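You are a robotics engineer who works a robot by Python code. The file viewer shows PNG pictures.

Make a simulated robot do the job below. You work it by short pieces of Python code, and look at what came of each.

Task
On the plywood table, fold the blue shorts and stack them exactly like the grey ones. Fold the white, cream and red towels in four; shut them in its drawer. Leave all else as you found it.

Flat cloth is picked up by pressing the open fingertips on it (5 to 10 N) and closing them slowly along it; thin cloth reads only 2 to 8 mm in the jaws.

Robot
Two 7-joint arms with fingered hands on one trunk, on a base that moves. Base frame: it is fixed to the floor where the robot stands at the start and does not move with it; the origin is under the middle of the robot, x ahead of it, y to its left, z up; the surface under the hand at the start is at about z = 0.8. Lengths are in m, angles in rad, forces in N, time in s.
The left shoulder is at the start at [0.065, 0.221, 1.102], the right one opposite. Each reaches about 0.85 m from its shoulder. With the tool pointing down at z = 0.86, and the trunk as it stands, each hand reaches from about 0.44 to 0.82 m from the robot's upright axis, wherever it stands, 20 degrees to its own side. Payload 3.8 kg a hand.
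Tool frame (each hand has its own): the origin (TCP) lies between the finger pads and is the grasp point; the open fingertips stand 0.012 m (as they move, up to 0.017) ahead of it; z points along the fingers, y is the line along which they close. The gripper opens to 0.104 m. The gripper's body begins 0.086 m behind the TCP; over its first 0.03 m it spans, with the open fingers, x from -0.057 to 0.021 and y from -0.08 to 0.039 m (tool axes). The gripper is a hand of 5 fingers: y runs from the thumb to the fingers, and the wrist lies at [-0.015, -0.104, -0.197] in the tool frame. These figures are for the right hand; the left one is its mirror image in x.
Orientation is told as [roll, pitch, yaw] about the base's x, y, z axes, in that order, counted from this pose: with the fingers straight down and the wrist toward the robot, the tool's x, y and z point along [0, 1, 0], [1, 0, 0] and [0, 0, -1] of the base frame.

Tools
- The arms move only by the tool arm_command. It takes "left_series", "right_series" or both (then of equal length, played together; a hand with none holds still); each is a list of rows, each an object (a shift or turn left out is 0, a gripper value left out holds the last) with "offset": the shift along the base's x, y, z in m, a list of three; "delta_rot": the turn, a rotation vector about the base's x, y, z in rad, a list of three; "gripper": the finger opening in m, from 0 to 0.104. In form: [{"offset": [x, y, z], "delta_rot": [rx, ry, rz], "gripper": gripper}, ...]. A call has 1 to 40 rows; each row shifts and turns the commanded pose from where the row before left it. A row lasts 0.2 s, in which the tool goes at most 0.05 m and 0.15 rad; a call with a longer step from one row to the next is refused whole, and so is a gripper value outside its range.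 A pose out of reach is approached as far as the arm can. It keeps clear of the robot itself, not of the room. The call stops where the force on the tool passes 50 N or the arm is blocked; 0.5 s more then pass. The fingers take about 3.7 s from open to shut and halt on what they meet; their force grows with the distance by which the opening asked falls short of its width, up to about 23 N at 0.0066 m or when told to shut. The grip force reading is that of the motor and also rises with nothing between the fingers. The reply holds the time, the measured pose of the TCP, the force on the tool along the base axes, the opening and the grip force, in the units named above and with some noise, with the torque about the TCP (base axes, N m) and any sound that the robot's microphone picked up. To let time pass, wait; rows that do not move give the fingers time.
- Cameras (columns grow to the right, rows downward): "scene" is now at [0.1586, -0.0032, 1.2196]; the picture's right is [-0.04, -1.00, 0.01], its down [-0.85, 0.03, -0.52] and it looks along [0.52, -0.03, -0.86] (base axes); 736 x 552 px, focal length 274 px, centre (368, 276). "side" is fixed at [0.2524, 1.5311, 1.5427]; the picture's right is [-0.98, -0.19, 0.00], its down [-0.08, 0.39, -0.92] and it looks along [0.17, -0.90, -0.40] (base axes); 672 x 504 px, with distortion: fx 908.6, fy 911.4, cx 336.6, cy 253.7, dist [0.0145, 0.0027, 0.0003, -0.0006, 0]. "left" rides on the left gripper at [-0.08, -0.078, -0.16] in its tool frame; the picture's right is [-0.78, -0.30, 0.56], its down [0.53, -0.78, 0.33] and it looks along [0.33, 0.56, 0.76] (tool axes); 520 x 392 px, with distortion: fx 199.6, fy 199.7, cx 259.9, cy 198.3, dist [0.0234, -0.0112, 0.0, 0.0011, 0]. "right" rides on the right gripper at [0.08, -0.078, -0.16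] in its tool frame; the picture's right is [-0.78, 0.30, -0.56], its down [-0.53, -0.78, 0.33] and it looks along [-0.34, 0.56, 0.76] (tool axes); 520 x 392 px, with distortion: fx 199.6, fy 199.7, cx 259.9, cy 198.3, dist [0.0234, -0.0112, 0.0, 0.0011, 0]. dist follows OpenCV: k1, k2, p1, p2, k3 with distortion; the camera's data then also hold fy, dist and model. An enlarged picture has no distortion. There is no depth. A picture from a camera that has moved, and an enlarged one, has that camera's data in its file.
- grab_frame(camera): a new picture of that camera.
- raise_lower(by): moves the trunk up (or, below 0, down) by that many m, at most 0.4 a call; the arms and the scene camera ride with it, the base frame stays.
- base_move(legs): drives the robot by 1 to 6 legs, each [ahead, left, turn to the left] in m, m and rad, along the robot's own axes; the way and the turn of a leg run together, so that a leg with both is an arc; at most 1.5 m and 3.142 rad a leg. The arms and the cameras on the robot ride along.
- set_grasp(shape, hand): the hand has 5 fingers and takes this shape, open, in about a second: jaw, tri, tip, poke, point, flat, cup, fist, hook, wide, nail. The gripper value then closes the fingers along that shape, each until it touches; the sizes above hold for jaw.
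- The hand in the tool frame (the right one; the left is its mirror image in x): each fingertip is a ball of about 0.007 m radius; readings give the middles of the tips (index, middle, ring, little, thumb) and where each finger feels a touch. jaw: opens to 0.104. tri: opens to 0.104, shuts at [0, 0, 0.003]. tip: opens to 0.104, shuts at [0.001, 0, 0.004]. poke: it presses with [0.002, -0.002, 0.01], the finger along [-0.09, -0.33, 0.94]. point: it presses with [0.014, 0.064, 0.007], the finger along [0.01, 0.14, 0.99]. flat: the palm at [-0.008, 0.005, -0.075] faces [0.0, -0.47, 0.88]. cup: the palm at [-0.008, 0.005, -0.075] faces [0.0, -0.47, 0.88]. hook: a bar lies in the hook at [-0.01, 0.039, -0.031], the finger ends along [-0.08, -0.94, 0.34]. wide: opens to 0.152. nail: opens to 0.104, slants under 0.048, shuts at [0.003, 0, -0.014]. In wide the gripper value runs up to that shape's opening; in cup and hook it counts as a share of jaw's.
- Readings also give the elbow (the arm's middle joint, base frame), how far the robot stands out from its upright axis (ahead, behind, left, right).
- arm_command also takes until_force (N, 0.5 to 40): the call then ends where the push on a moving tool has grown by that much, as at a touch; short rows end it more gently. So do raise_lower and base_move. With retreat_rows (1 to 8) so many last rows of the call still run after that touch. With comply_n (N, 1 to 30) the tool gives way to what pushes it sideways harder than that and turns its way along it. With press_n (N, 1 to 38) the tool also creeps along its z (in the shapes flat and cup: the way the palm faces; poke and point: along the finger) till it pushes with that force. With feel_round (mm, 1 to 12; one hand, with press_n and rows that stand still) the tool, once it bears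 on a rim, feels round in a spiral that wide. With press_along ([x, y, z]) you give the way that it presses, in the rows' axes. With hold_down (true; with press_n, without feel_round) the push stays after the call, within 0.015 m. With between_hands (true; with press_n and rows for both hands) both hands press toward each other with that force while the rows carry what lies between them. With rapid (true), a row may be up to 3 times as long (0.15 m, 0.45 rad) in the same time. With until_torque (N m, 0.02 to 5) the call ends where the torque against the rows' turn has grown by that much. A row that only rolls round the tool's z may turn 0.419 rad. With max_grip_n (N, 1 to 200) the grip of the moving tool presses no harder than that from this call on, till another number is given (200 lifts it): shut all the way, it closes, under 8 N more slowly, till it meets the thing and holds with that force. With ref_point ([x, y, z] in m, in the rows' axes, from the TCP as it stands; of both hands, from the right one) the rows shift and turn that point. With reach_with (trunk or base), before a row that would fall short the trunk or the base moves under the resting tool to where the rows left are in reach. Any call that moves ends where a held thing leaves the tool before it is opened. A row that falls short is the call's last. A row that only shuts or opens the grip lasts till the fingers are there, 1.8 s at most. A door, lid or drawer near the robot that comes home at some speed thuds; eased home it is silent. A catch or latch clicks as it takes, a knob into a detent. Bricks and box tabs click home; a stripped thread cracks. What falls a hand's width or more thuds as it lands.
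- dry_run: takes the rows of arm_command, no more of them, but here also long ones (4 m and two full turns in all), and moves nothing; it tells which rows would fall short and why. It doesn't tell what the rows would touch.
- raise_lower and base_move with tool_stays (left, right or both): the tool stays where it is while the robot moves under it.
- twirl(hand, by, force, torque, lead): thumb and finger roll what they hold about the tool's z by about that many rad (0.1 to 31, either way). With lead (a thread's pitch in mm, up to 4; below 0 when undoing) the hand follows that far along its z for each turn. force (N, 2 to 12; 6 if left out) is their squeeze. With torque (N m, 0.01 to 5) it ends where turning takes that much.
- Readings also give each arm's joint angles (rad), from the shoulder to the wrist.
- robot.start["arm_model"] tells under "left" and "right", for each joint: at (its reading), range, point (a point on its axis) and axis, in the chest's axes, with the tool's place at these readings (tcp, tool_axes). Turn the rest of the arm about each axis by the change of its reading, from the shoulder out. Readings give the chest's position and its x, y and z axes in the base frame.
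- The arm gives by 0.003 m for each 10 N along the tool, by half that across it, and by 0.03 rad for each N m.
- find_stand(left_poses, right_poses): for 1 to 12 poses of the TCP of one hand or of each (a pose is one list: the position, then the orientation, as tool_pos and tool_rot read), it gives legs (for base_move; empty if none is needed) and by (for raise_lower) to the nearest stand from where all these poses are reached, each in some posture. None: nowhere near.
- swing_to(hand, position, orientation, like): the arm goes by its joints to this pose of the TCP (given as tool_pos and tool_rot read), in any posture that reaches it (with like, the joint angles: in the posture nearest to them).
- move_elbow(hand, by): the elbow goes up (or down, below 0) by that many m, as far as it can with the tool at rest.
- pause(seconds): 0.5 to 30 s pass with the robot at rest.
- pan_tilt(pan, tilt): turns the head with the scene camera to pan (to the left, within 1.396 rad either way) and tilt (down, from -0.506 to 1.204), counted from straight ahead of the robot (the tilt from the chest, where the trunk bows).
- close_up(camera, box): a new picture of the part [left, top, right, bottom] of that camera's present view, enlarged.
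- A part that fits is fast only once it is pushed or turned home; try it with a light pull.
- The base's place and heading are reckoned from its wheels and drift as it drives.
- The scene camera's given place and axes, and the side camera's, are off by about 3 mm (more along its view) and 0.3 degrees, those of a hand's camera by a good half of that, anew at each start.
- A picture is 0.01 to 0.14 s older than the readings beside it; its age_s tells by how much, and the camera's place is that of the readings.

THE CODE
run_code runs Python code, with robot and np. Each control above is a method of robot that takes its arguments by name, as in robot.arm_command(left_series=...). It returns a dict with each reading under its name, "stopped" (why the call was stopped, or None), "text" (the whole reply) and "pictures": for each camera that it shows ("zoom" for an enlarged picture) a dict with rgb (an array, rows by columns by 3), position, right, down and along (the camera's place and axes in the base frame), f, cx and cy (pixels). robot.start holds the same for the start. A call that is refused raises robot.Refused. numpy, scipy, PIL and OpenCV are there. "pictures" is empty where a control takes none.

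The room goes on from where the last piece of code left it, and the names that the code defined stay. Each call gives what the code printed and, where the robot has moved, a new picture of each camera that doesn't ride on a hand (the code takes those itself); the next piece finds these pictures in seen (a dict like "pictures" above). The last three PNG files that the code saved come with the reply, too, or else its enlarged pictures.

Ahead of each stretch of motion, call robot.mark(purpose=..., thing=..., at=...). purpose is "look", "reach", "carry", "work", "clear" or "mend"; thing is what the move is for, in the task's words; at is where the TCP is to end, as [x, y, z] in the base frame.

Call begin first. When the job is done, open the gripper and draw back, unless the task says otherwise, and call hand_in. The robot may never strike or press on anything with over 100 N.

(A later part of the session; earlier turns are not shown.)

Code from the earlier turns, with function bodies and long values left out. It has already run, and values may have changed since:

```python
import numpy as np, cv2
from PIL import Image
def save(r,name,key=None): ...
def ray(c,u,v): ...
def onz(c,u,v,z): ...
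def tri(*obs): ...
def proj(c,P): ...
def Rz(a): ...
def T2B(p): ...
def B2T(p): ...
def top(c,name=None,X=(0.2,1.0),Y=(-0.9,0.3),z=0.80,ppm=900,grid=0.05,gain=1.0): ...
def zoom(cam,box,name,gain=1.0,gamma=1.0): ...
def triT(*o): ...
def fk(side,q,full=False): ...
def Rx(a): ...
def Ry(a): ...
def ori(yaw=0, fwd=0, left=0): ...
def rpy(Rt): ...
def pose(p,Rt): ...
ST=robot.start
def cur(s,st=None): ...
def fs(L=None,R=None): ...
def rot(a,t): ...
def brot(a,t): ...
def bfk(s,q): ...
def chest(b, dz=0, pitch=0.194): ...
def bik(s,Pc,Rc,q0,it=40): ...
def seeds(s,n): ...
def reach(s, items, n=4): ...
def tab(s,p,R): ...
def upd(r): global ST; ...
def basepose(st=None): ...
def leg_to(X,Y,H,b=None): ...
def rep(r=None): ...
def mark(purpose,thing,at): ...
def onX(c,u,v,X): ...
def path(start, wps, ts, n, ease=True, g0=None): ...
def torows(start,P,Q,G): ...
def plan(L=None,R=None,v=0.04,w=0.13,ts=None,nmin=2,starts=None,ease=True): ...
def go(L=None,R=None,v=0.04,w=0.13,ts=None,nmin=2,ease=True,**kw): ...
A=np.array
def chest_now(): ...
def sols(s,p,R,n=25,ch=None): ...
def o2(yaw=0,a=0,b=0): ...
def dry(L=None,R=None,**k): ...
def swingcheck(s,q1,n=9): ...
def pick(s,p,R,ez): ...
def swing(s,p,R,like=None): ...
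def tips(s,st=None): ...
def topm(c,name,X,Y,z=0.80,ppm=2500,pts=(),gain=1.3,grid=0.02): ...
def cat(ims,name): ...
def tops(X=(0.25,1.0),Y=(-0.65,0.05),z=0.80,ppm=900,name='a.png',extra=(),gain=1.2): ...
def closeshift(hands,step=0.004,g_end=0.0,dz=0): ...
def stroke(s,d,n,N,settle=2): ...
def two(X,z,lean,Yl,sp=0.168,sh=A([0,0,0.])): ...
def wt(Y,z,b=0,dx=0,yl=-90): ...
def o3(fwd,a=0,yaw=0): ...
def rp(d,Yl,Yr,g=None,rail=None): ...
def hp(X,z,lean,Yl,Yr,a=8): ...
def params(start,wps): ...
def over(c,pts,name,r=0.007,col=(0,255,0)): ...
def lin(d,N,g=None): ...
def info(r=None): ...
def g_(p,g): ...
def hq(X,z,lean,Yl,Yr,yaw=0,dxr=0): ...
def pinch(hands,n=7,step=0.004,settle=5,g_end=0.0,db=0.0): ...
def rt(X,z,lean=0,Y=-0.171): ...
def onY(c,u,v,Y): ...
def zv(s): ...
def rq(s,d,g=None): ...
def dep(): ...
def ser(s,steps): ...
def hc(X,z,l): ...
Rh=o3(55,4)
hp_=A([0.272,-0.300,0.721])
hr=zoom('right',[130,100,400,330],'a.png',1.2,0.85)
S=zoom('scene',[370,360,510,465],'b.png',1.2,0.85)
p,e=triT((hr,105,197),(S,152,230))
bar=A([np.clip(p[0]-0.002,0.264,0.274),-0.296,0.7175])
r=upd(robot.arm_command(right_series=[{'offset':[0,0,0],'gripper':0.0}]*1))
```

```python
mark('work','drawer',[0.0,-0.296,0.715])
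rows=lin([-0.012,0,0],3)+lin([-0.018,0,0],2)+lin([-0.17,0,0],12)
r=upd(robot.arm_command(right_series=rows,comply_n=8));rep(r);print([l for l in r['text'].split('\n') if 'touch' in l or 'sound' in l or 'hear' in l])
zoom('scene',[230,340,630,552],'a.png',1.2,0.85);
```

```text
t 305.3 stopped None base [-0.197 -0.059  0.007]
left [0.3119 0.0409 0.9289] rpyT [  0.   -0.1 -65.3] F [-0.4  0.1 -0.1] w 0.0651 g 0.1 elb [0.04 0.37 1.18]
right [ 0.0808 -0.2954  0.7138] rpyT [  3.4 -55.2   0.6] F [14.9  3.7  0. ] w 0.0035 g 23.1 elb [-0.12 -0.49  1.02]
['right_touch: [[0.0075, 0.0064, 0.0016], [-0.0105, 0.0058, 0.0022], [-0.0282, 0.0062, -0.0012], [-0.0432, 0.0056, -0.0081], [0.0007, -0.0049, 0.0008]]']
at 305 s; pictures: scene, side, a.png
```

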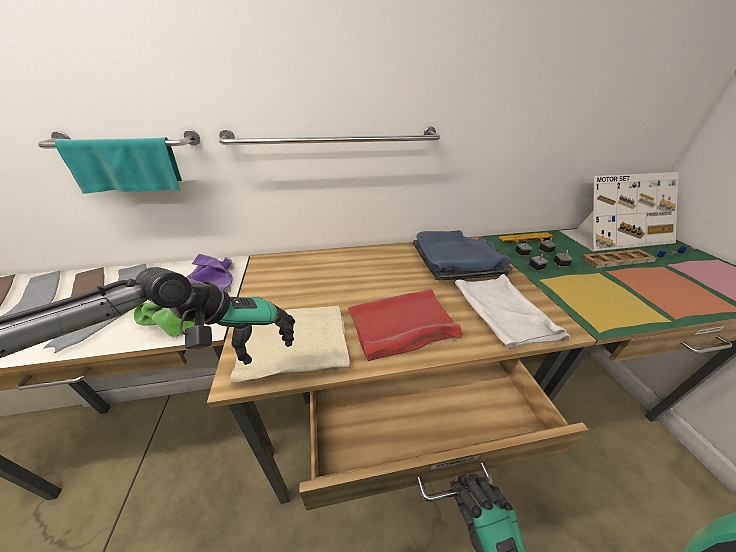

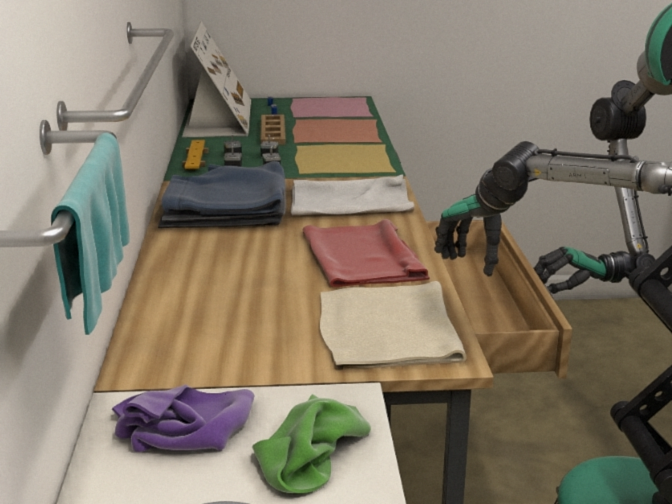

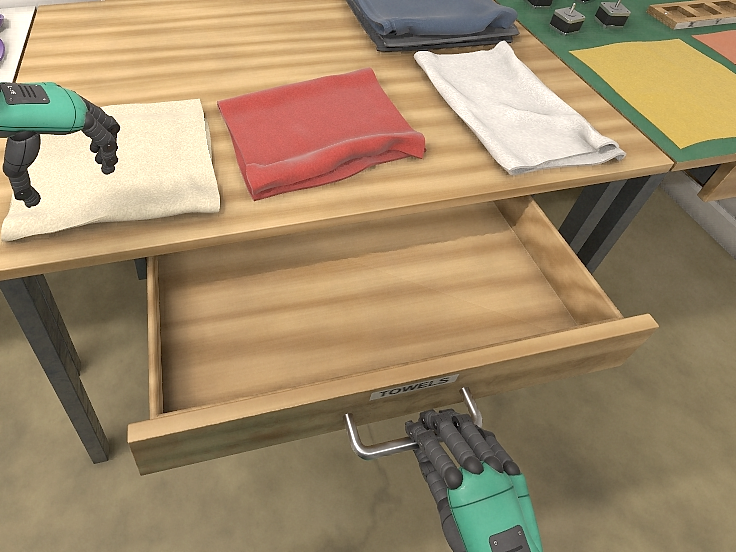

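```python
r=upd(robot.arm_command(right_series=lin([-0.08,0,0],16),until_force=10));rep(r)
S=zoom('scene',[230,340,630,552],'a.png',1.2,0.85);Dz=zoom('side',[420,190,640,400],'b.png',1.2,0.85)
```

```text
t 308.9 stopped None base [-0.197 -0.059  0.008]
left [0.3118 0.0413 0.929 ] rpyT [  0.   -0.1 -65.3] F [-0.2  0.1 -0.3] w 0.0651 g 0.0 elb [0.04 0.36 1.18]
right [ 0.0012 -0.2951  0.7137] rpyT [  3.4 -55.2   0.6] F [15.8  5.7  0.1] w 0.0035 g 23.3 elb [-0.15 -0.49  1.02]
at 309 s; pictures: scene, side, a.png, b.png
```

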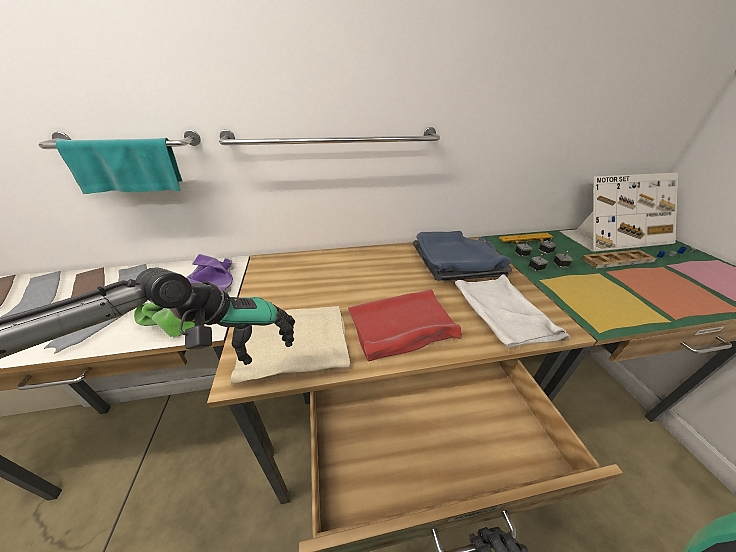

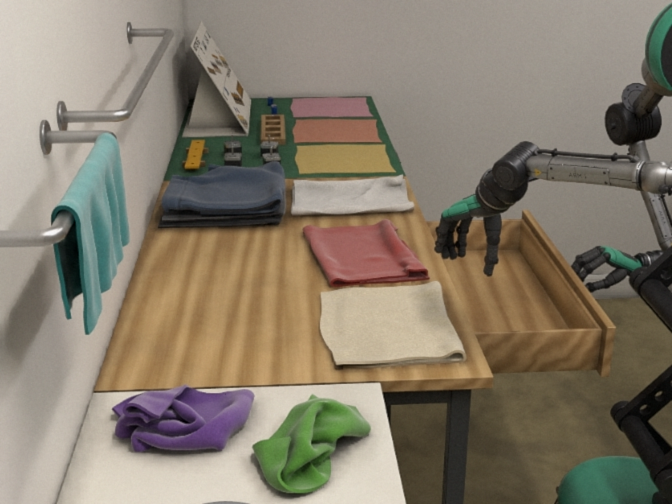

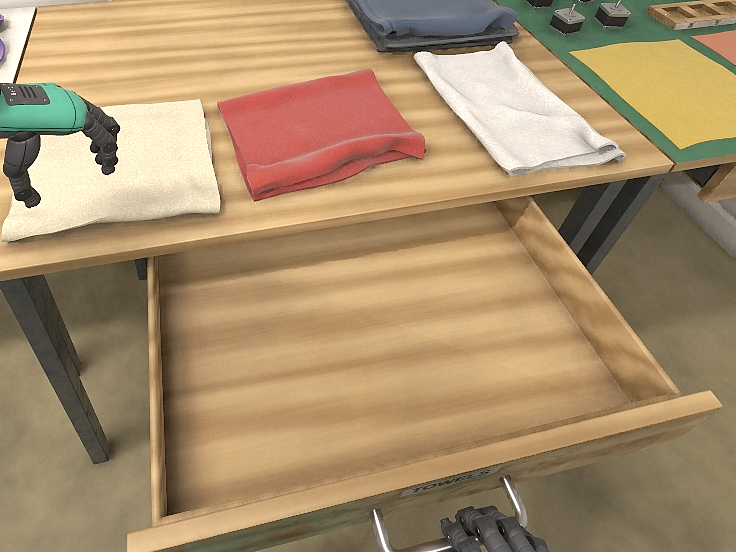

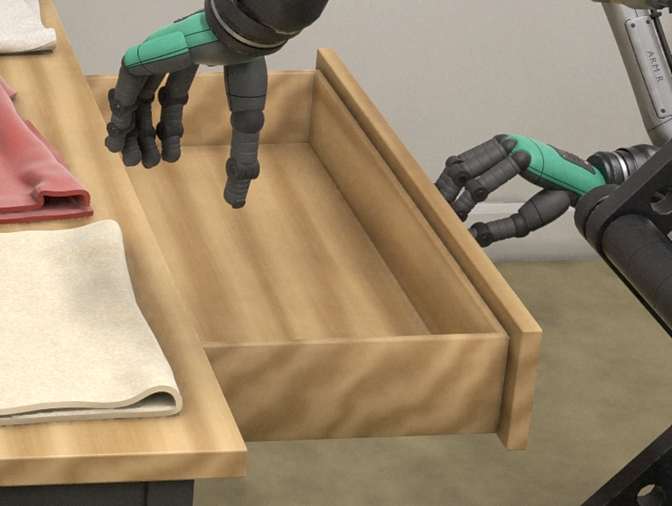

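```python
print('floor near-right',triT((S,630,403),(Dz,309,143)))
print('wall top near-left in',triT((S,167,516),(Dz,492,332)),'near-right in',triT((S,672,394),(Dz,315,71)))
print('panel top-left inner',triT((S,127,533),(Dz,522,332)),'right',triT((S,711,391),(Dz,318,49)))
print(B2T(onz(S,512,229,0.69)),B2T(onz(S,160,258,0.755)),B2T(onz(S,526,198,0.755)))
pR,RR=cur('right')
Rw=[(pR+A([-0.002,0,0]),RR,0.035),(pR-RR[:,2]*0.035+A([0,-0.01,0.005]),RR,0.05),(A([0.03,-0.36,0.87]),o3(15,8,20),0.06),(A([0.22,-0.34,0.95]),o2(60),0.066)]
r=robot.dry_run(**plan(None,Rw,ts=[0.22,0.38,0.68,1],nmin=22));print(r['text'][:300])
```

```text
floor near-right (array([ 0.066, -0.569,  0.682]), [0.0067, 0.0067])
wall top near-left in (array([ 0.062, -0.031,  0.752]), [0.0015, 0.0015]) near-right in (array([ 0.057, -0.577,  0.751]), [0.0012, 0.0012])
panel top-left inner (array([0.053, 0.003, 0.769]), [0.0022, 0.0022]) right (array([ 0.047, -0.611,  0.762]), [0.0003, 0.0003])
[ 0.30752016 -0.57303688  0.69      ] [ 0.31998897 -0.0377774   0.755     ] [ 0.31480781 -0.57876504  0.755     ]
right hand would fall short: row 19, 20, 21, 22, 23, 24 (row 19: joint 7 at its end (1 is at the shoulder); short by 0.016 m and 0.052 rad; another posture of the arm reaches the last pose; with reach_with the robot looks for a place from which the rows are in reach)
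right fingertips at the last pos
at 309 s; pictures: scene, side
```

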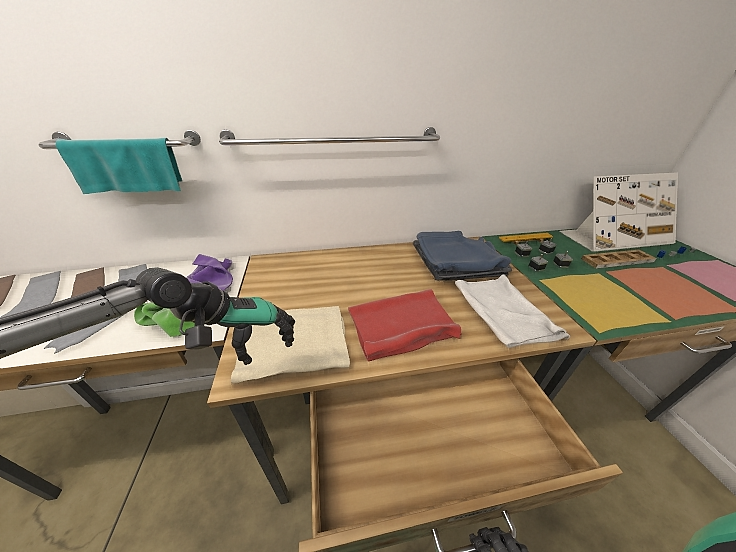

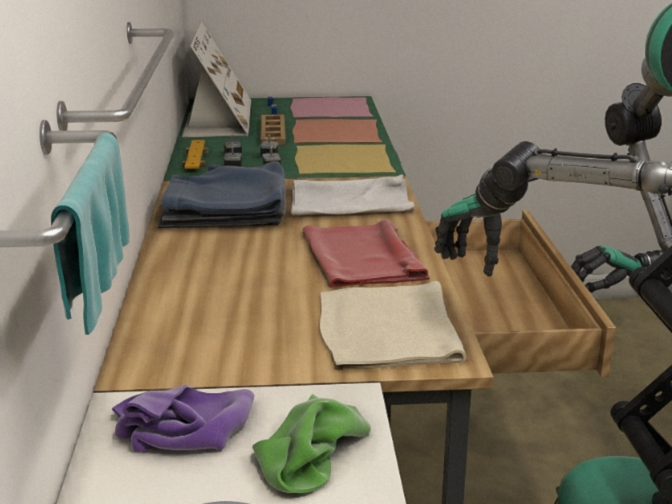

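```python
r=upd(robot.arm_command(right_series=lin([-0.015,0.002,0],4),until_force=10));rep(r);print(r['right_joint angles'])
pR,RR=cur('right')
mark('clear','drawer',[0.10,-0.36,0.92])
Rw=[(pR+A([0.003,0,0]),RR,0.033),(pR-RR[:,2]*0.035+A([0.004,-0.012,0.005]),RR,0.045),(A([-0.01,-0.36,0.84]),o3(25,8,5),0.06),(A([0.12,-0.37,0.94]),o2(10),0.066)]
kw=dict(ts=[0.25,0.42,0.7,1],nmin=20)
r=robot.dry_run(**plan(None,Rw,**kw));print(r['text'][:300])
if 'every row' in r['text']:
    go(None,Rw,**kw);print(ST['right_joint angles'])
```

```text
t 310.2 stopped None base [-0.197 -0.059  0.007]
left [0.312  0.0409 0.9294] rpyT [  0.   -0.1 -65.3] F [-0.1  0.   0.1] w 0.0651 g 0.0 elb [0.04 0.36 1.18]
right [-0.0141 -0.2947  0.7136] rpyT [  3.3 -55.2   0.6] F [15.2  3.3 -0.1] w 0.0035 g 23.7 elb [-0.16 -0.49  1.02]
[0.12, 0.887, -1.843, 1.529, -1.597, -1.803, 2.527]
right hand would fall short: row 15, 16, 17, 18, 19, 20 (row 15: joint 4 at its end (1 is at the shoulder); short by 0.014 m and 0.052 rad; the last pose is in reach with the trunk moved by 0.05 m; with reach_with the robot looks for a place from which the rows are in reach)
right fingertips at the
at 310 s; pictures: scene, side
```

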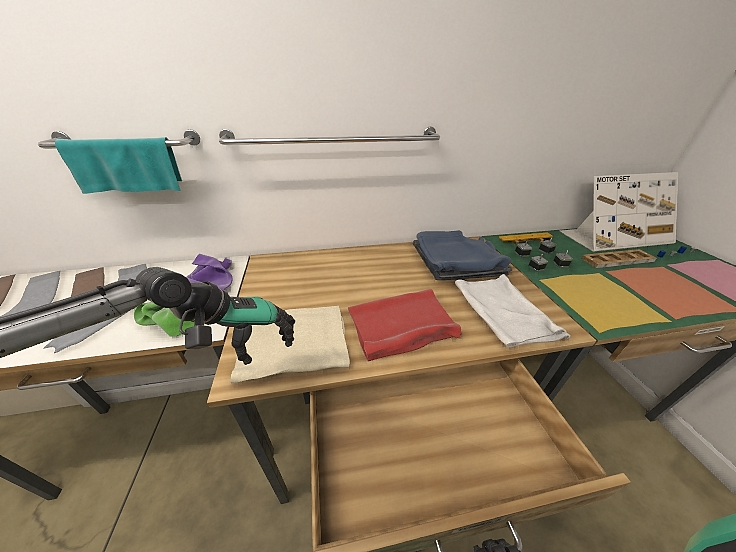

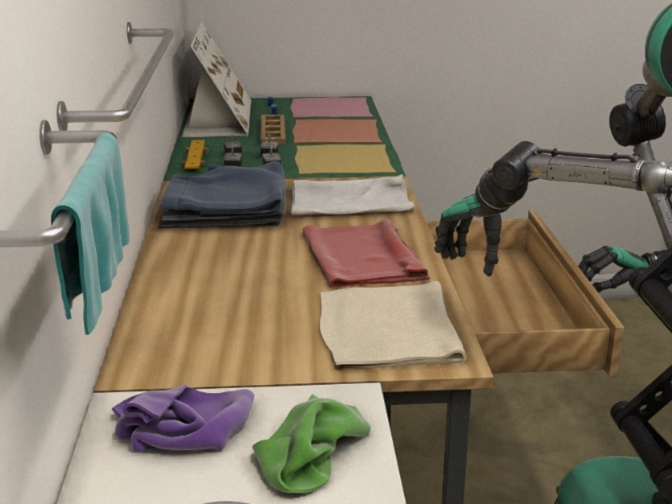

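```python
rep()
```

```text
t 310.2 stopped None base [-0.197 -0.059  0.007]
left [0.312  0.0409 0.9294] rpyT [  0.   -0.1 -65.3] F [-0.1  0.   0.1] w 0.0651 g 0.0 elb [0.04 0.36 1.18]
right [-0.0141 -0.2947  0.7136] rpyT [  3.3 -55.2   0.6] F [15.2  3.3 -0.1] w 0.0035 g 23.7 elb [-0.16 -0.49  1.02]
at 310 s; pictures: none, as the robot has not moved
```

```python
for c in ('scene','side','right'):
    p=robot.grab_frame(camera=c)['pictures'][c]
    Image.fromarray(p['rgb']).resize((p['rgb'].shape[1]*3//2,p['rgb'].shape[0]*3//2),Image.LANCZOS).save(c+'.png')
print(tips('right'))
print({k:v for k,v in ST.items() if k not in('pictures','text')})
```

```text
[[-0.006 -0.288  0.72 ]
 [-0.004 -0.304  0.718]
 [-0.005 -0.322  0.721]
 [-0.017 -0.337  0.725]
 [-0.017 -0.294  0.705]]
{'stopped': None, 'time_s': 310.2, 'left_tool_pos': [0.2916, 0.1183, 0.9294], 'left_tool_rot': [0.0, -0.002, -0.885], 'left_wrist_force': [-0.1, 0.0, 0.1], 'left_wrist_torque': [0.0, -0.02, 0.02], 'left_grip_width': 0.0651, 'left_grasp_force': 0.0, 'left_shape': 'jaw', 'left_fingertips': [[-0.0058, 0.0385, 0.004], [0.011, 0.0396, 0.0043], [0.0277, 0.0404, 0.0002], [0.0417, 0.0402, -0.0118], [0.0002, -0.0396, 0.0033]], 'left_joint angles': [1.443, 0.859, -1.585, 1.693, 1.665, -0.813, -0.408], 'left_elbow': [-0.051, 0.3638, 1.1802], 'right_tool_pos': [0.0607, -0.2887, 0.7136], 'right_tool_rot': [0.057, -0.964, 0.265], 'right_wrist_force': [13.9, 7.0, -0.1], 'right_wrist_torque': [-0.19, -0.07, 0.02], 'right_grip_width': 0.0035, 'right_grasp_force': 23.7, 'right_shape': 'jaw', 'right_fingertips': [[0.0065, 0.0098, 0.0041], [-0.0099, 0.0088, 0.0049], [-0.0277, 0.0112, 0.0008], [-0.0421, 0.0073, -0.0117], [0.0006, -0.009, 0.0022]], 'right_touch': [[0.0066, 0.0065, 0.0017], [-0.0104, 0.0049, 0.002], [-0.0275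, 0.0064, -0.0011], [-0.0431, 0.0052, -0.008], [0.0002, -0.0048, 0.0016]], 'right_joint angles': [0.12, 0.887, -1.843, 1.529, -1.597, -1.803, 2.527], 'right_elbow': [-0.0328, -0.5131, 1.0151], "right joints allow a turn about the tool's z of": [0.524, -2.094], 'trunk travel left (down, up)': [-0.296, 0.161], 'robot x, y, heading': [-0.1757, -0.1068, 0.262], 'stands out': [0.58, 0.38, 0.49, 0.5], 'chest position': [-0.1817, -0.1078, 1.2244], 'chest axes': [[0.9646, 0.2539, -0.0713], [-0.2546, 0.967, -0.0001], [0.069, 0.0183, 0.9975]], 'head pan, tilt': [-0.202, 0.55], 'stops so far': 1}
at 310 s; pictures: scene.png, side.png, right.png
```

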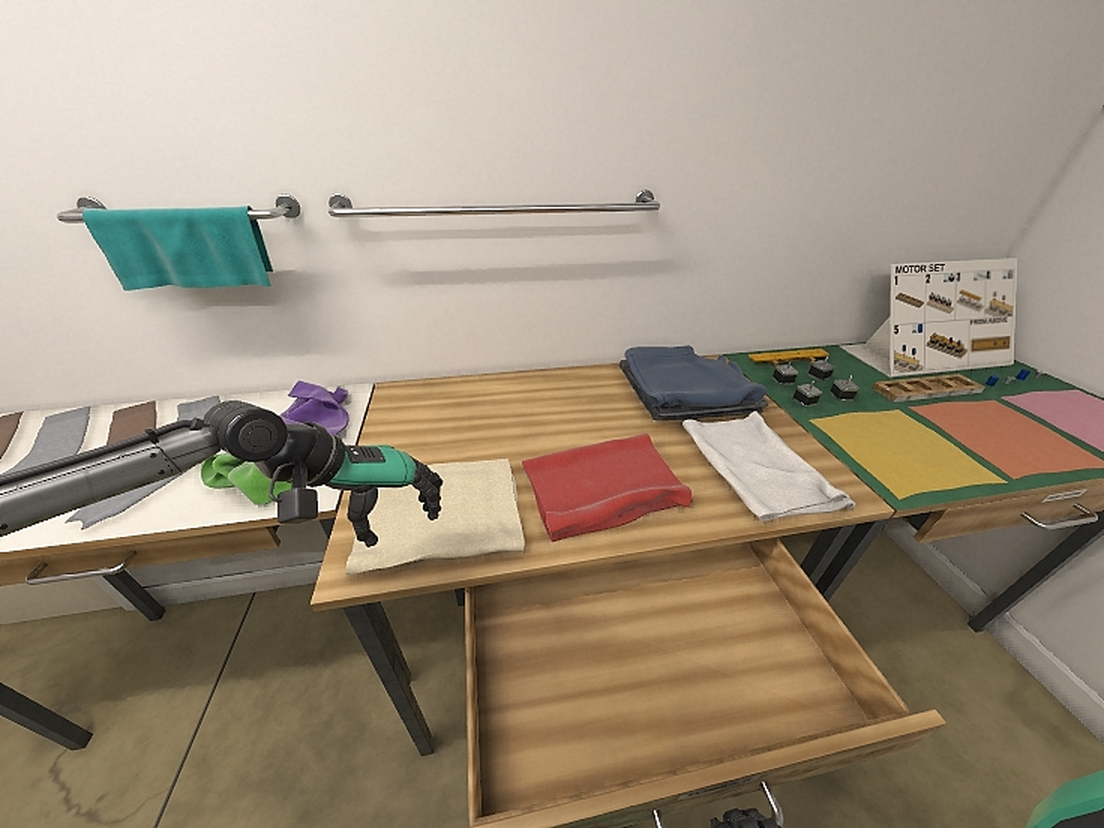

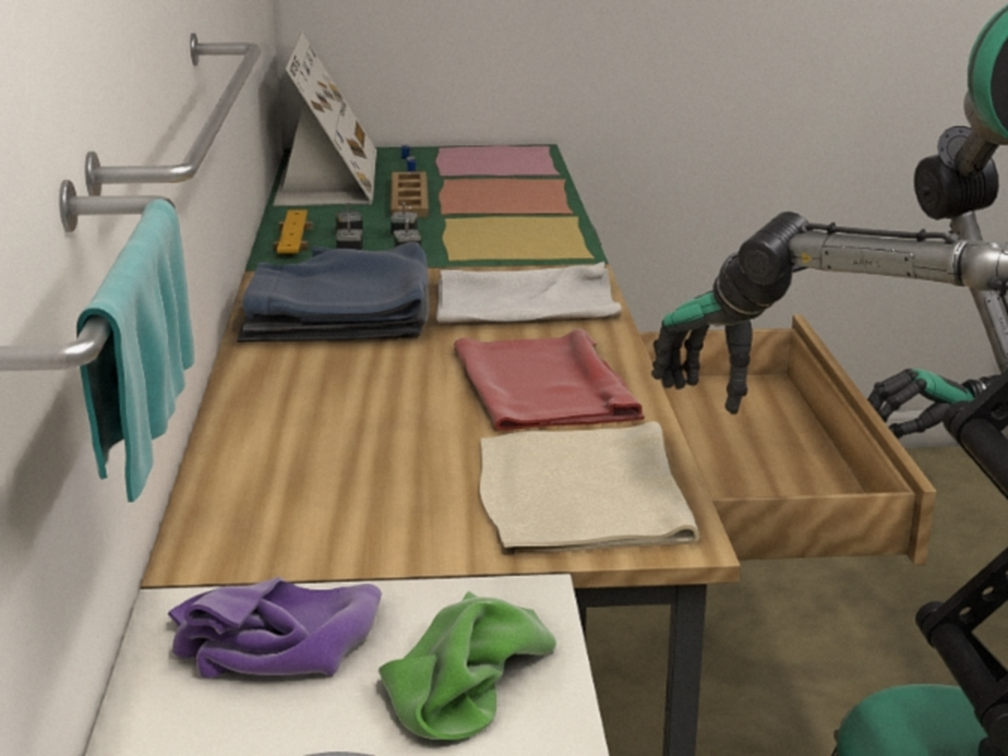

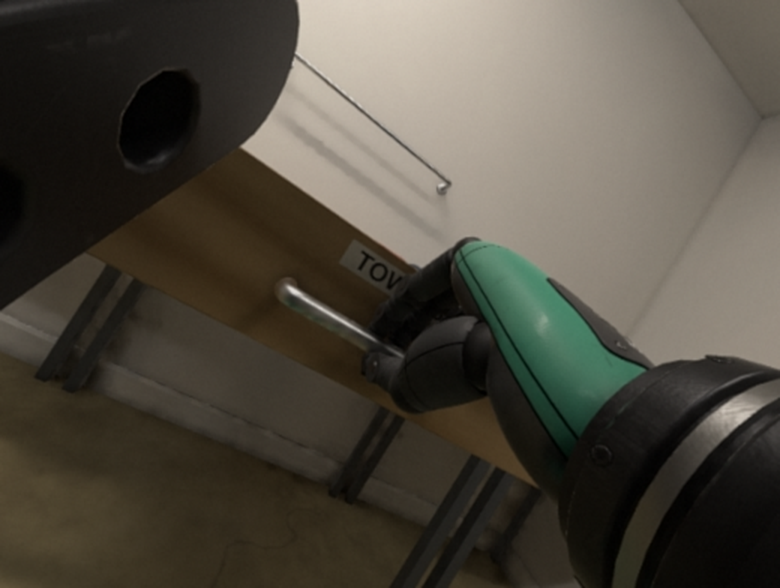

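```python
am=robot.start['arm_model']['right']
print(am if not isinstance(am,dict) else {k:v for k,v in am.items()})
p,R=cur('right')
for end in [(0.10,-0.50,0.84),(0.15,-0.50,0.86),(0.2,-0.55,0.88)]:
    print('---',end)
    dry(R=[(p+A([0.003,0,0]),R,0.033),(p-0.035*R[:,2],R,0.033),(A([-0.03,-0.37,0.80]),o3(40,4),0.04),(A(end),o3(20,4),0.05)])
```

```text
{'at': [-0.05707, 2.08881, 0.57596, 2.31797, 1.55683, -1.07495, 1.10794], 'range': [[-1.15192, 2.96706], [-0.40143, 2.56563], [-2.56563, 2.56563], [0.03491, 2.51327], [-2.86234, 2.86234], [-2.00713, 2.00713], [-3.00197, 3.00197]], 'point': [[0.0397, -0.1521, 0.0002], [0.0397, -0.2211, 0.0002], [0.0421, -0.2972, 0.0435], [0.0734, -0.4668, 0.1572], [0.1559, -0.3975, 0.1739], [0.2931, -0.2217, 0.1684], [0.3339, -0.2215, 0.1316]], 'axis': [[0.0, -1.0, 0.0], [-0.9984, 0.0, 0.0567], [0.0281, -0.8688, 0.4944], [-0.5024, 0.4153, 0.7583], [0.6149, 0.7883, -0.0243], [0.6008, -0.4482, 0.6619], [0.7418, 0.0041, -0.6706]], 'slides': [False, False, False, False, False, False, False], 'tcp': [0.4329, -0.2057, -0.0055], 'tool_axes': [[-0.0017, 1.0, 0.0043], [0.982, 0.0009, 0.1889], [0.1889, 0.0045, -0.982]]}
--- (0.1, -0.5, 0.84)
every row is in reach
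--- (0.15, -0.5, 0.86)
every row is in reach
--- (0.2, -0.55, 0.88)
right hand would fall short: row 12 (row 12: joint 7 at its end (1 is at the shoulder); short by 0.02 m and 0.017 rad; another posture of the arm reaches the last pose; with reach_with the robot looks for a place from which the rows are in reach)
at 310 s; pictures: scene, side
```

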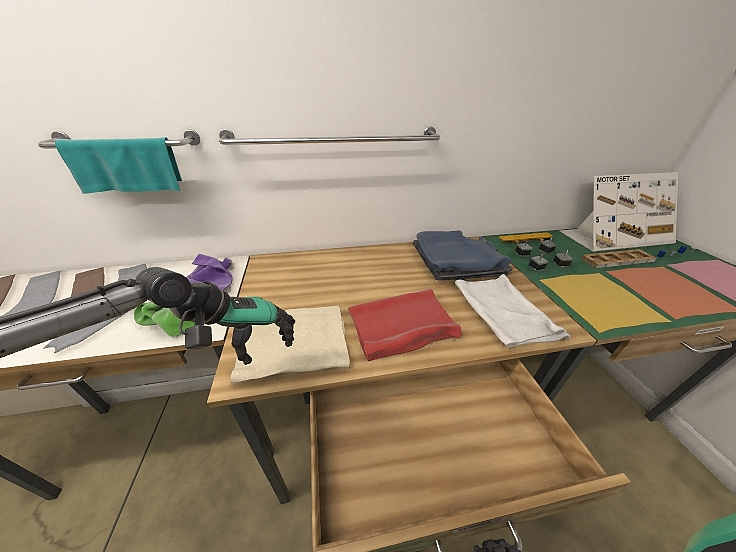

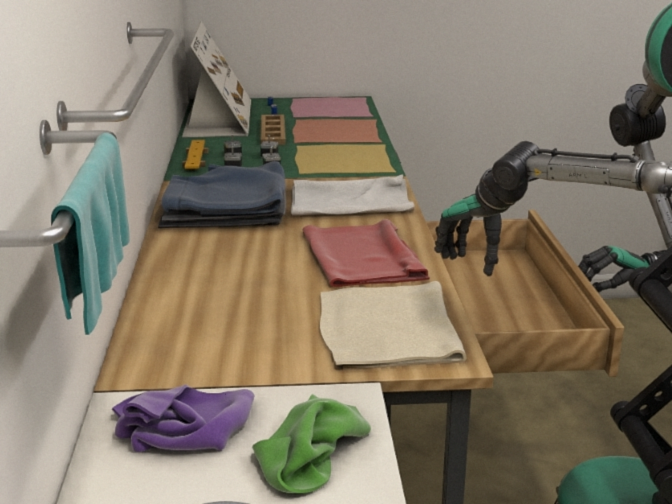

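```python
def track(s,wps,n=20,q0=None,start=None,ch=None):
    c,CR=ch or chest_now();st=start or cur(s)
    P,Q,G=path(st,wps,params(st,wps),n,True,0.05)
    q=A(ST[s+'_joint angles'] if q0 is None else q0)[None];out=[]
    for a,b in zip(P,Q):
        q,e,W=bik(s,(CR.T@(a-c))[None],(CR.T@b)[None],q,30);out.append((q[0].copy(),e[0],W[0]@CR.T+c))
    return out
p,R=cur('right')
wps=[(p+A([0.003,0,0]),R,0.033),(p-0.035*R[:,2],R,0.033),(A([-0.03,-0.37,0.80]),o3(40,4),0.04),(A([0.12,-0.50,0.88]),o3(25,4),0.06)]
dry(R=wps)
tr=track('right',wps);print(tr[-1][0].round(2),tr[-1][1],tr[-1][2][3].round(2))
q0=tr[-1][0]
c,CR=chest_now()
for ez in (1.15,1.25,1.33):
    q1,W=pick('right',A([0.40,-0.60,1.05]),o2(0,0,1.5),ez)
    print('ez',ez,q1.round(2),W[3].round(2))
qs,W=sols('right',A([0.40,-0.60,1.05]),o2(0,0,1.5),60)
sel=(qs[:,5]<0)&(qs[:,4]>0)
o=np.argsort(W[sel][:,3,2])
for q,w in list(zip(qs[sel][o],W[sel][o]))[::8]: print(q.round(2),w[3].round(2))
```

```text
every row is in reach
[ 0.39  2.   -1.47  2.18 -1.39 -0.68  2.97] 0.0001418131971951488 [-0.19 -0.56  1.31]
ez 1.15 [ 1.04  1.01 -0.43  1.07  1.12 -1.26 -0.23] [-0.01 -0.52  1.15]
ez 1.25 [ 1.59  1.2  -1.42  1.07  1.61 -0.99 -0.16] [-0.03 -0.54  1.22]
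ez 1.33 [-0.8   2.13  0.43  1.07  2.37 -0.68 -0.35] [-0.02 -0.52  1.31]
[ 1.05  0.48  0.44  1.07  0.27 -1.56 -0.59] [ 0.06 -0.43  1.1 ]
[ 1.1   0.4   0.57  1.07  0.12 -1.58 -0.67] [ 0.07 -0.41  1.11]
[ 0.96  0.77  0.02  1.07  0.75 -1.43 -0.36] [ 0.02 -0.48  1.11]
[ 0.96  0.8  -0.03  1.07  0.8  -1.41 -0.34] [ 0.01 -0.49  1.12]
[ 0.97  0.86 -0.12  1.07  0.88 -1.38 -0.31] [ 0.01 -0.5   1.12]
[ 0.98  0.9  -0.2   1.07  0.95 -1.34 -0.28] [ 0.   -0.5   1.13]
[ 0.99  0.93 -0.26  1.07  1.   -1.32 -0.26] [-0.   -0.51  1.14]
[ 1.    0.96 -0.31  1.07  1.03 -1.3  -0.25] [-0.   -0.51  1.14]
[ 1.01  0.97 -0.33  1.07  1.05 -1.29 -0.25] [-0.01 -0.51  1.14]
[ 1.01  0.97 -0.34  1.07  1.06 -1.29 -0.24] [-0.01 -0.51  1.14]
[ 1.02  0.98 -0.36  1.07  1.08 -1.28 -0.24] [-0.01 -0.52  1.14]
[ 1.03  0.99 -0.39  1.07  1.09 -1.27 -0.24] [-0.01 -0.52  1.15]
[ 1.03  1.   -0.41  1.07  1.11 -1.27 -0.23] [-0.01 -0.52  1.15]
[ 1.05  1.02 -0.46  1.07  1.14 -1.25 -0.22] [-0.01 -0.52  1.15]
[ 1.06  1.03 -0.48  1.07  1.16 -1.24 -0.22] [-0.01 -0.52  1.15]
[ 1.08  1.05 -0.53  1.07  1.19 -1.22 -0.21] [-0.01 -0.52  1.16]
[ 1.11  1.07 -0.61  1.07  1.24 -1.2  -0.2 ] [-0.02 -0.53  1.17]
[ 1.23  1.13 -0.84  1.07  1.36 -1.13 -0.18] [-0.02 -0.53  1.18]
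[ 1.32  1.16 -1.    1.07  1.43 -1.09 -0.17] [-0.03 -0.54  1.19]
[ 1.83  1.2  -1.78  1.07  1.76 -0.91 -0.18] [-0.03 -0.54  1.24]
[-0.86  2.07  0.59  1.07  2.21 -0.72 -0.29] [-0.02 -0.53  1.29]
[-0.84  2.09  0.54  1.07  2.25 -0.71 -0.3 ] [-0.02 -0.53  1.3 ]
[-0.79  2.14  0.42  1.07  2.38 -0.68 -0.35] [-0.02 -0.52  1.31]
at 310 s; pictures: scene, side
```

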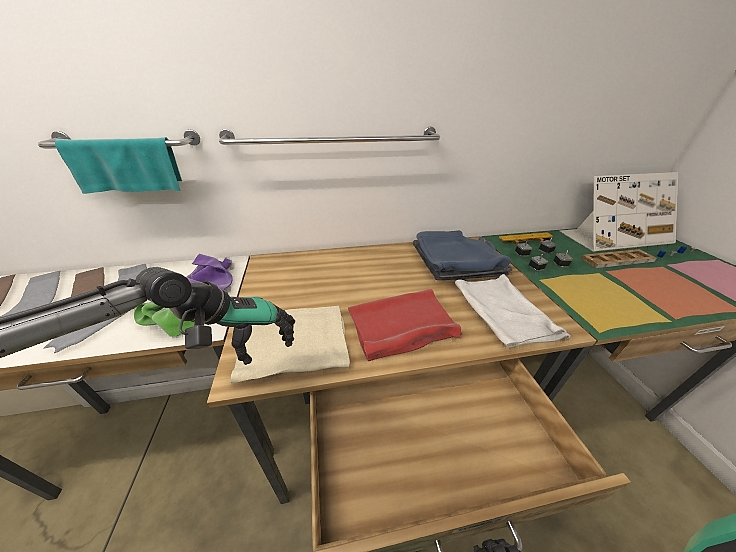

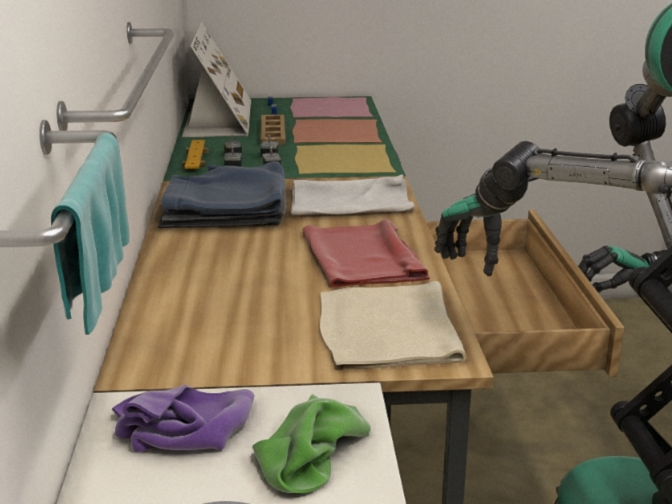

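```python
p,R=cur('right')
mark('clear','drawer handle',[0.12,-0.50,0.88])
pl=plan(R=[(p-0.035*R[:,2],R,0.033),(A([-0.033,-0.37,0.80]),o3(40,4),0.04),(A([0.12,-0.50,0.88]),o3(25,4),0.065)],nmin=13)
rows=lin([0.003,0,0],1)+[{'gripper':0.033}]+pl['right_series']
d=robot.dry_run(right_series=rows);print(d['text'].split('\n')[0])
if 'every row' in d['text']:
    r=upd(robot.arm_command(right_series=rows));rep();print(r['right_joint angles'])
    q1,W=pick('right',A([0.41,-0.60,1.05]),o2(0,0,1.5),1.2);print(q1.round(2))
    swingcheck('right',[1.3,1.15,-1.0,1.0,1.43,-1.09,-0.17],11)
```

```text
every row is in reach
t 315.4 stopped None base [-0.197 -0.059  0.007]
left [0.3103 0.0412 0.9302] rpyT [  0.1  -0.1 -65.3] F [-0.3 -0.  -0.4] w 0.0651 g 0.1 elb [0.04 0.37 1.18]
right [ 0.1139 -0.5     0.8807] rpyT [  4.4 -25.1  -0.3] F [-0.1  0.3 -0.1] w 0.0644 g 0.0 elb [-0.17 -0.55  1.32]
[0.218, 2.025, -1.353, 2.183, -1.375, -0.759, 3.005]
[ 1.4   1.12 -1.09  0.99  1.46 -1.07 -0.19]
tcp [ 0.11 -0.5   0.88] elb [-0.17 -0.55  1.32] wr [-0.06 -0.53  1.01]
tcp [ 0.17 -0.57  0.9 ] elb [-0.18 -0.56  1.3 ] wr [-0.02 -0.55  1.01]
tcp [ 0.21 -0.64  0.92] elb [-0.18 -0.57  1.27] wr [ 0.02 -0.56  1.01]
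tcp [ 0.24 -0.7   0.94] elb [-0.17 -0.57  1.25] wr [ 0.07 -0.58  1.02]
tcp [ 0.25 -0.74  0.95] elb [-0.16 -0.57  1.23] wr [ 0.11 -0.59  1.04]
tcp [ 0.26 -0.77  0.96] elb [-0.14 -0.57  1.21] wr [ 0.15 -0.6   1.06]
tcp [ 0.27 -0.77  0.95] elb [-0.12 -0.57  1.2 ] wr [ 0.19 -0.61  1.09]
tcp [ 0.28 -0.75  0.95] elb [-0.1  -0.56  1.19] wr [ 0.22 -0.62  1.12]
tcp [ 0.31 -0.72  0.96] elb [-0.07 -0.56  1.18] wr [ 0.25 -0.62  1.15]
tcp [ 0.35 -0.67  0.99] elb [-0.05 -0.55  1.18] wr [ 0.27 -0.63  1.19]
tcp [ 0.39 -0.62  1.03] elb [-0.02 -0.54  1.19] wr [ 0.29 -0.63  1.23]
at 315 s; pictures: scene, side
```

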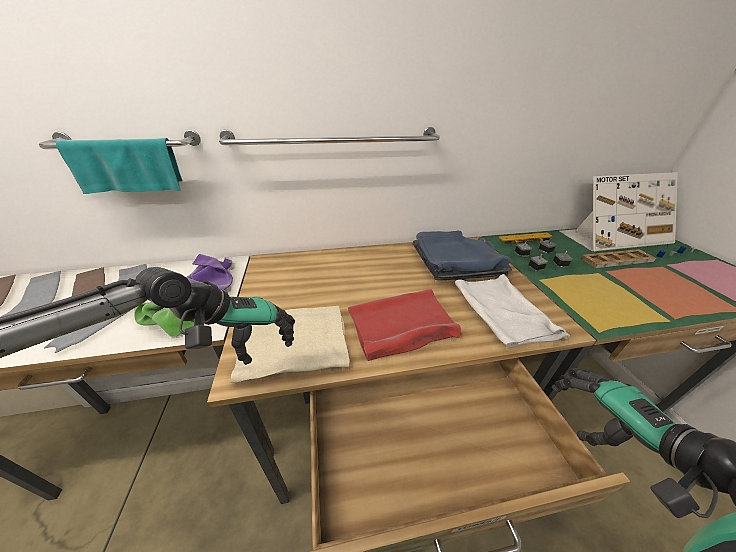

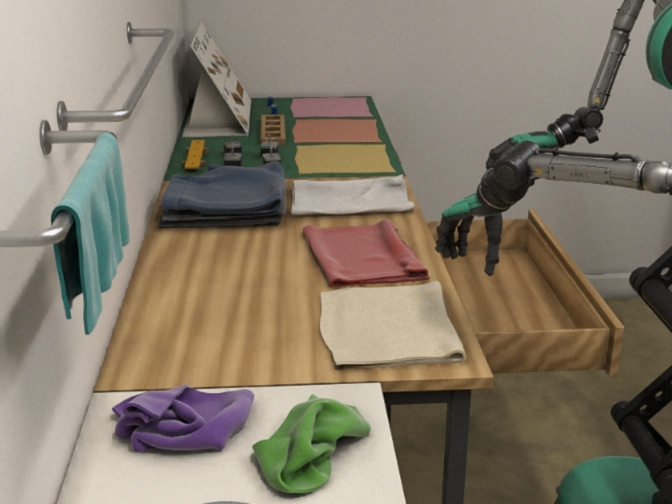

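```python
sc=robot.close_up(camera='scene',box=[400,255,600,405])['pictures']['zoom']
sd=robot.close_up(camera='side',box=[270,140,450,275])['pictures']['zoom']
a=topm(sc,None,(0.28,0.66),(-0.80,-0.44),0.808,1700,gain=1.0)
b=topm(sd,None,(0.28,0.66),(-0.80,-0.44),0.808,1700,gain=1.1)
cat([a,b],'a.png')
Image.fromarray(sc['rgb']).save('b.png');Image.fromarray(sd['rgb']).save('c.png')
```

```text
at 315 s; pictures: a.png, b.png, c.png
```

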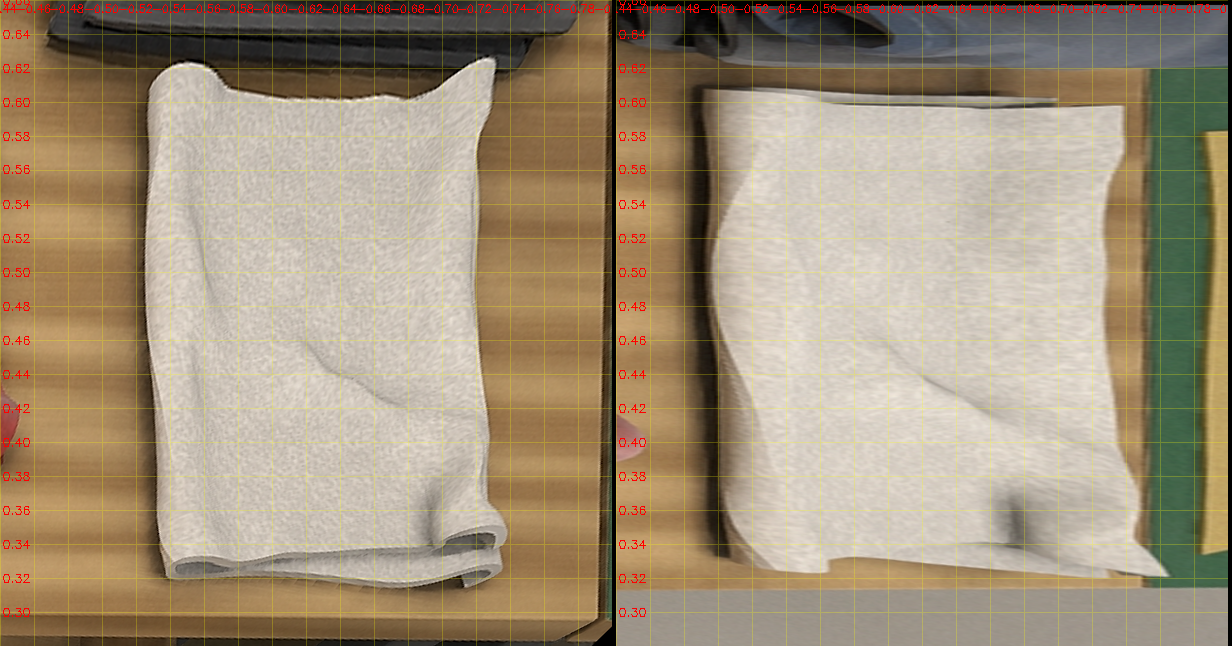

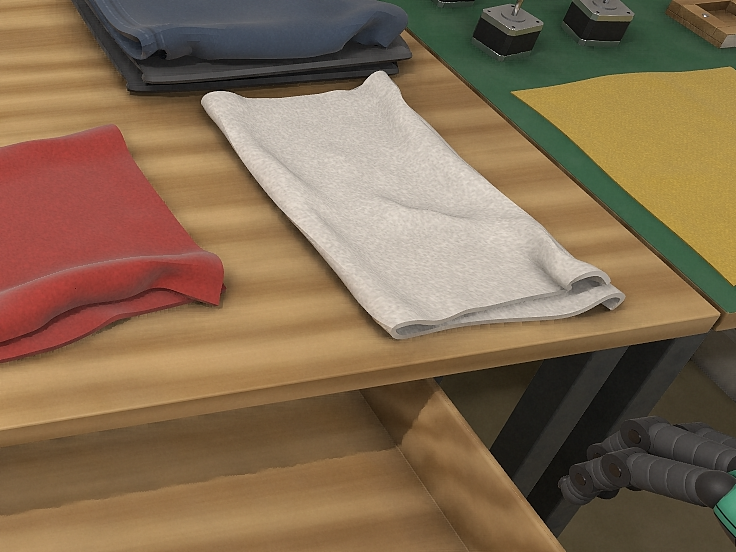

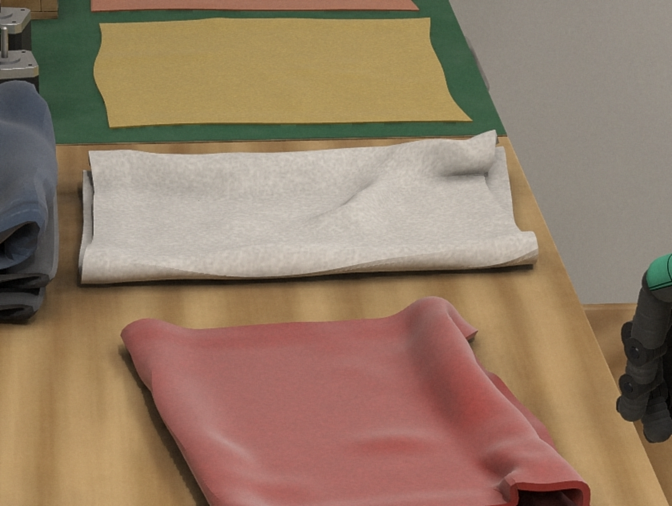

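```python
mark('reach','white towel',[0.465,-0.62,0.83])
r=swing('right',A([0.415,-0.605,1.06]),o2(0,0,1.5),like=[1.35,1.12,-1.05,1.0,1.45,-1.08,-0.19])
print(r['right_joint angles'],r['chest position'])
if r['stopped'] is None:
    r=upd(robot.raise_lower(by=-0.17,tool_stays='left'));rep();print(r['text'][:600]);print(chest_now()[0],r['chest axes'],r['right_joint angles'],r['left_joint angles'])
```

```text
t 319.5 stopped None base [-0.197 -0.059  0.008]
left [0.3103 0.0412 0.9304] rpyT [  0.1  -0.1 -65.3] F [-0.4  0.2 -0.3] w 0.0651 g 0.0 elb [0.04 0.37 1.18]
right [ 0.4149 -0.605   1.059 ] rpyT [-0.  -1.3 -0.2] F [-0.3  0.8 -0.4] w 0.0644 g 0.0 elb [-0.   -0.52  1.2 ]
[1.372, 1.07, -0.967, 0.927, 1.386, -1.127, -0.229] [-0.1835, -0.1084, 1.2241]
t 322.7 stopped None base [-0.197 -0.059  0.007]
left [0.3106 0.0413 0.931 ] rpyT [  0.4   0.1 -65.2] F [-0.2  0.1 -0.4] w 0.0651 g 0.1 elb [0.08 0.39 1.05]
right [ 0.4144 -0.605   0.8906] rpyT [-0.  -1.4 -0.2] F [-0.3  0.4 -0.2] w 0.0644 g 0.2 elb [ 0.01 -0.54  0.97]
time_s: 322.7
left_tool_pos: [0.2901, 0.1183, 0.931]
left_tool_rot: [0.007, 0.001, -0.883]
left_wrist_force: [-0.2, 0.0, -0.4]
left_wrist_torque: [-0.02, -0.02, 0.02]
left_grip_width: 0.0651
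left_grasp_force: 0.1
left_shape: jaw
left_fingertips: [[-0.0058, 0.0385, 0.004], [0.011, 0.0396, 0.0043], [0.0277, 0.0404, 0.0002], [0.0417, 0.0402, -0.0118], [0.0002, -0.0396, 0.0033]]
left_joint angles: [1.904, 0.984, -1.351, 1.953, 1.792, -1.164, -0.168]
left_elbow: [-0.0229, 0.398, 1.05]
right_tool_pos: [0.5536, -0.4809, 0.8906]
right_tool_rot: [0.0, -0.024, 0.251]
right_wrist_force: [-0.4, 0.3, -0.2]
[-0.14390768 -0.05849137  1.0448    ] [[0.9284, 0.2444, -0.28], [-0.2546, 0.9671, 0.0001], [0.2708, 0.0712, 0.96]] [1.1, 1.15, -0.305, 1.265, 1.201, -1.319, -0.157] [1.904, 0.984, -1.351, 1.953, 1.792, -1.164, -0.168]
at 323 s; pictures: scene, side
```

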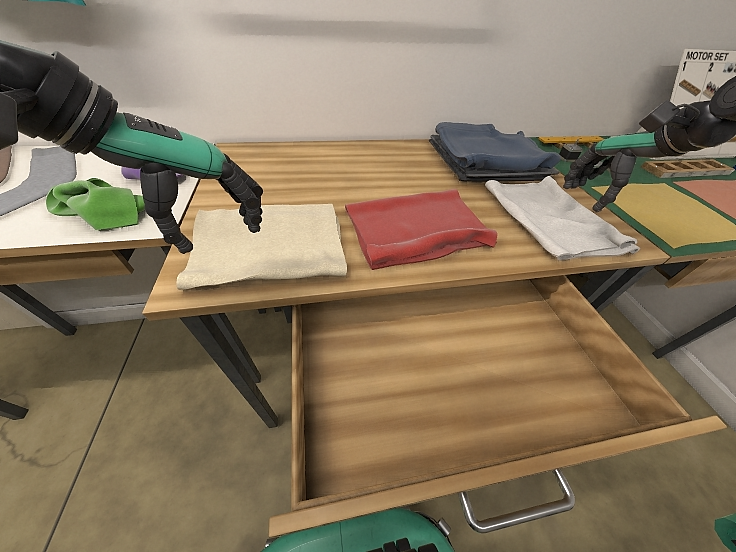

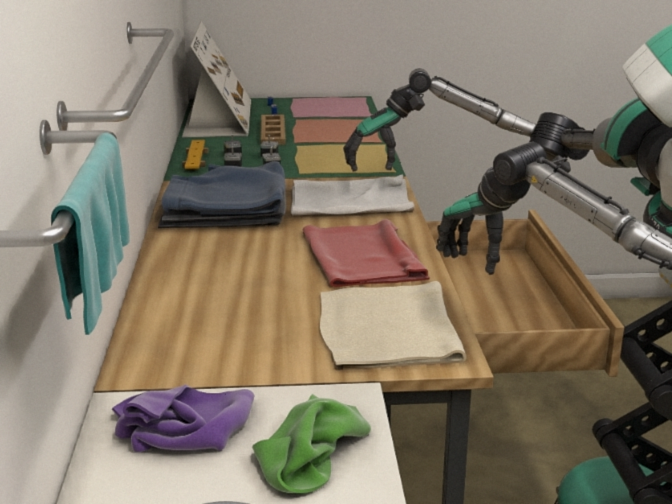

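```python
rc=robot.grab_frame(camera='right')['pictures']['right'];sc=robot.grab_frame(camera='scene')['pictures']['scene']
cat([topm(rc,None,(0.28,0.66),(-0.80,-0.44),0.808,1600,gain=1.2),topm(sc,None,(0.28,0.66),(-0.80,-0.44),0.808,1600,gain=1.0)],'a.png')
cat([topm(sc,None,(-0.05,0.45),(-0.68,0.05),0.752,900,gain=1.2,grid=0.05),topm(sc,None,(-0.05,0.45),(-0.68,0.05),0.685,900,gain=1.2,grid=0.05)],'b.png')
def dtext(L=None,R=None,**k):
    try: print(robot.dry_run(**plan(L,R,**k))['text'].split('\n')[0][:500])
    except robot.Refused as e: print('REFUSED',e)
dtext(R=[(A([0.465,-0.62,0.812]),o2(0,0,1.5)),(A([0.46,-0.62,0.95]),o2(0,0,0)),(A([0.3,-0.62,0.95]),o2(55,0,0)),(A([0.17,-0.61,0.86]),o2(90,0,0)),(A([0.17,-0.52,0.76]),o2(90,0,-12)),(A([0.17,-0.45,0.705]),o2(90,0,-25))],v=0.05,w=0.15)
```

```text
every row is in reach
at 323 s; pictures: scene, side, a.png, b.png
```

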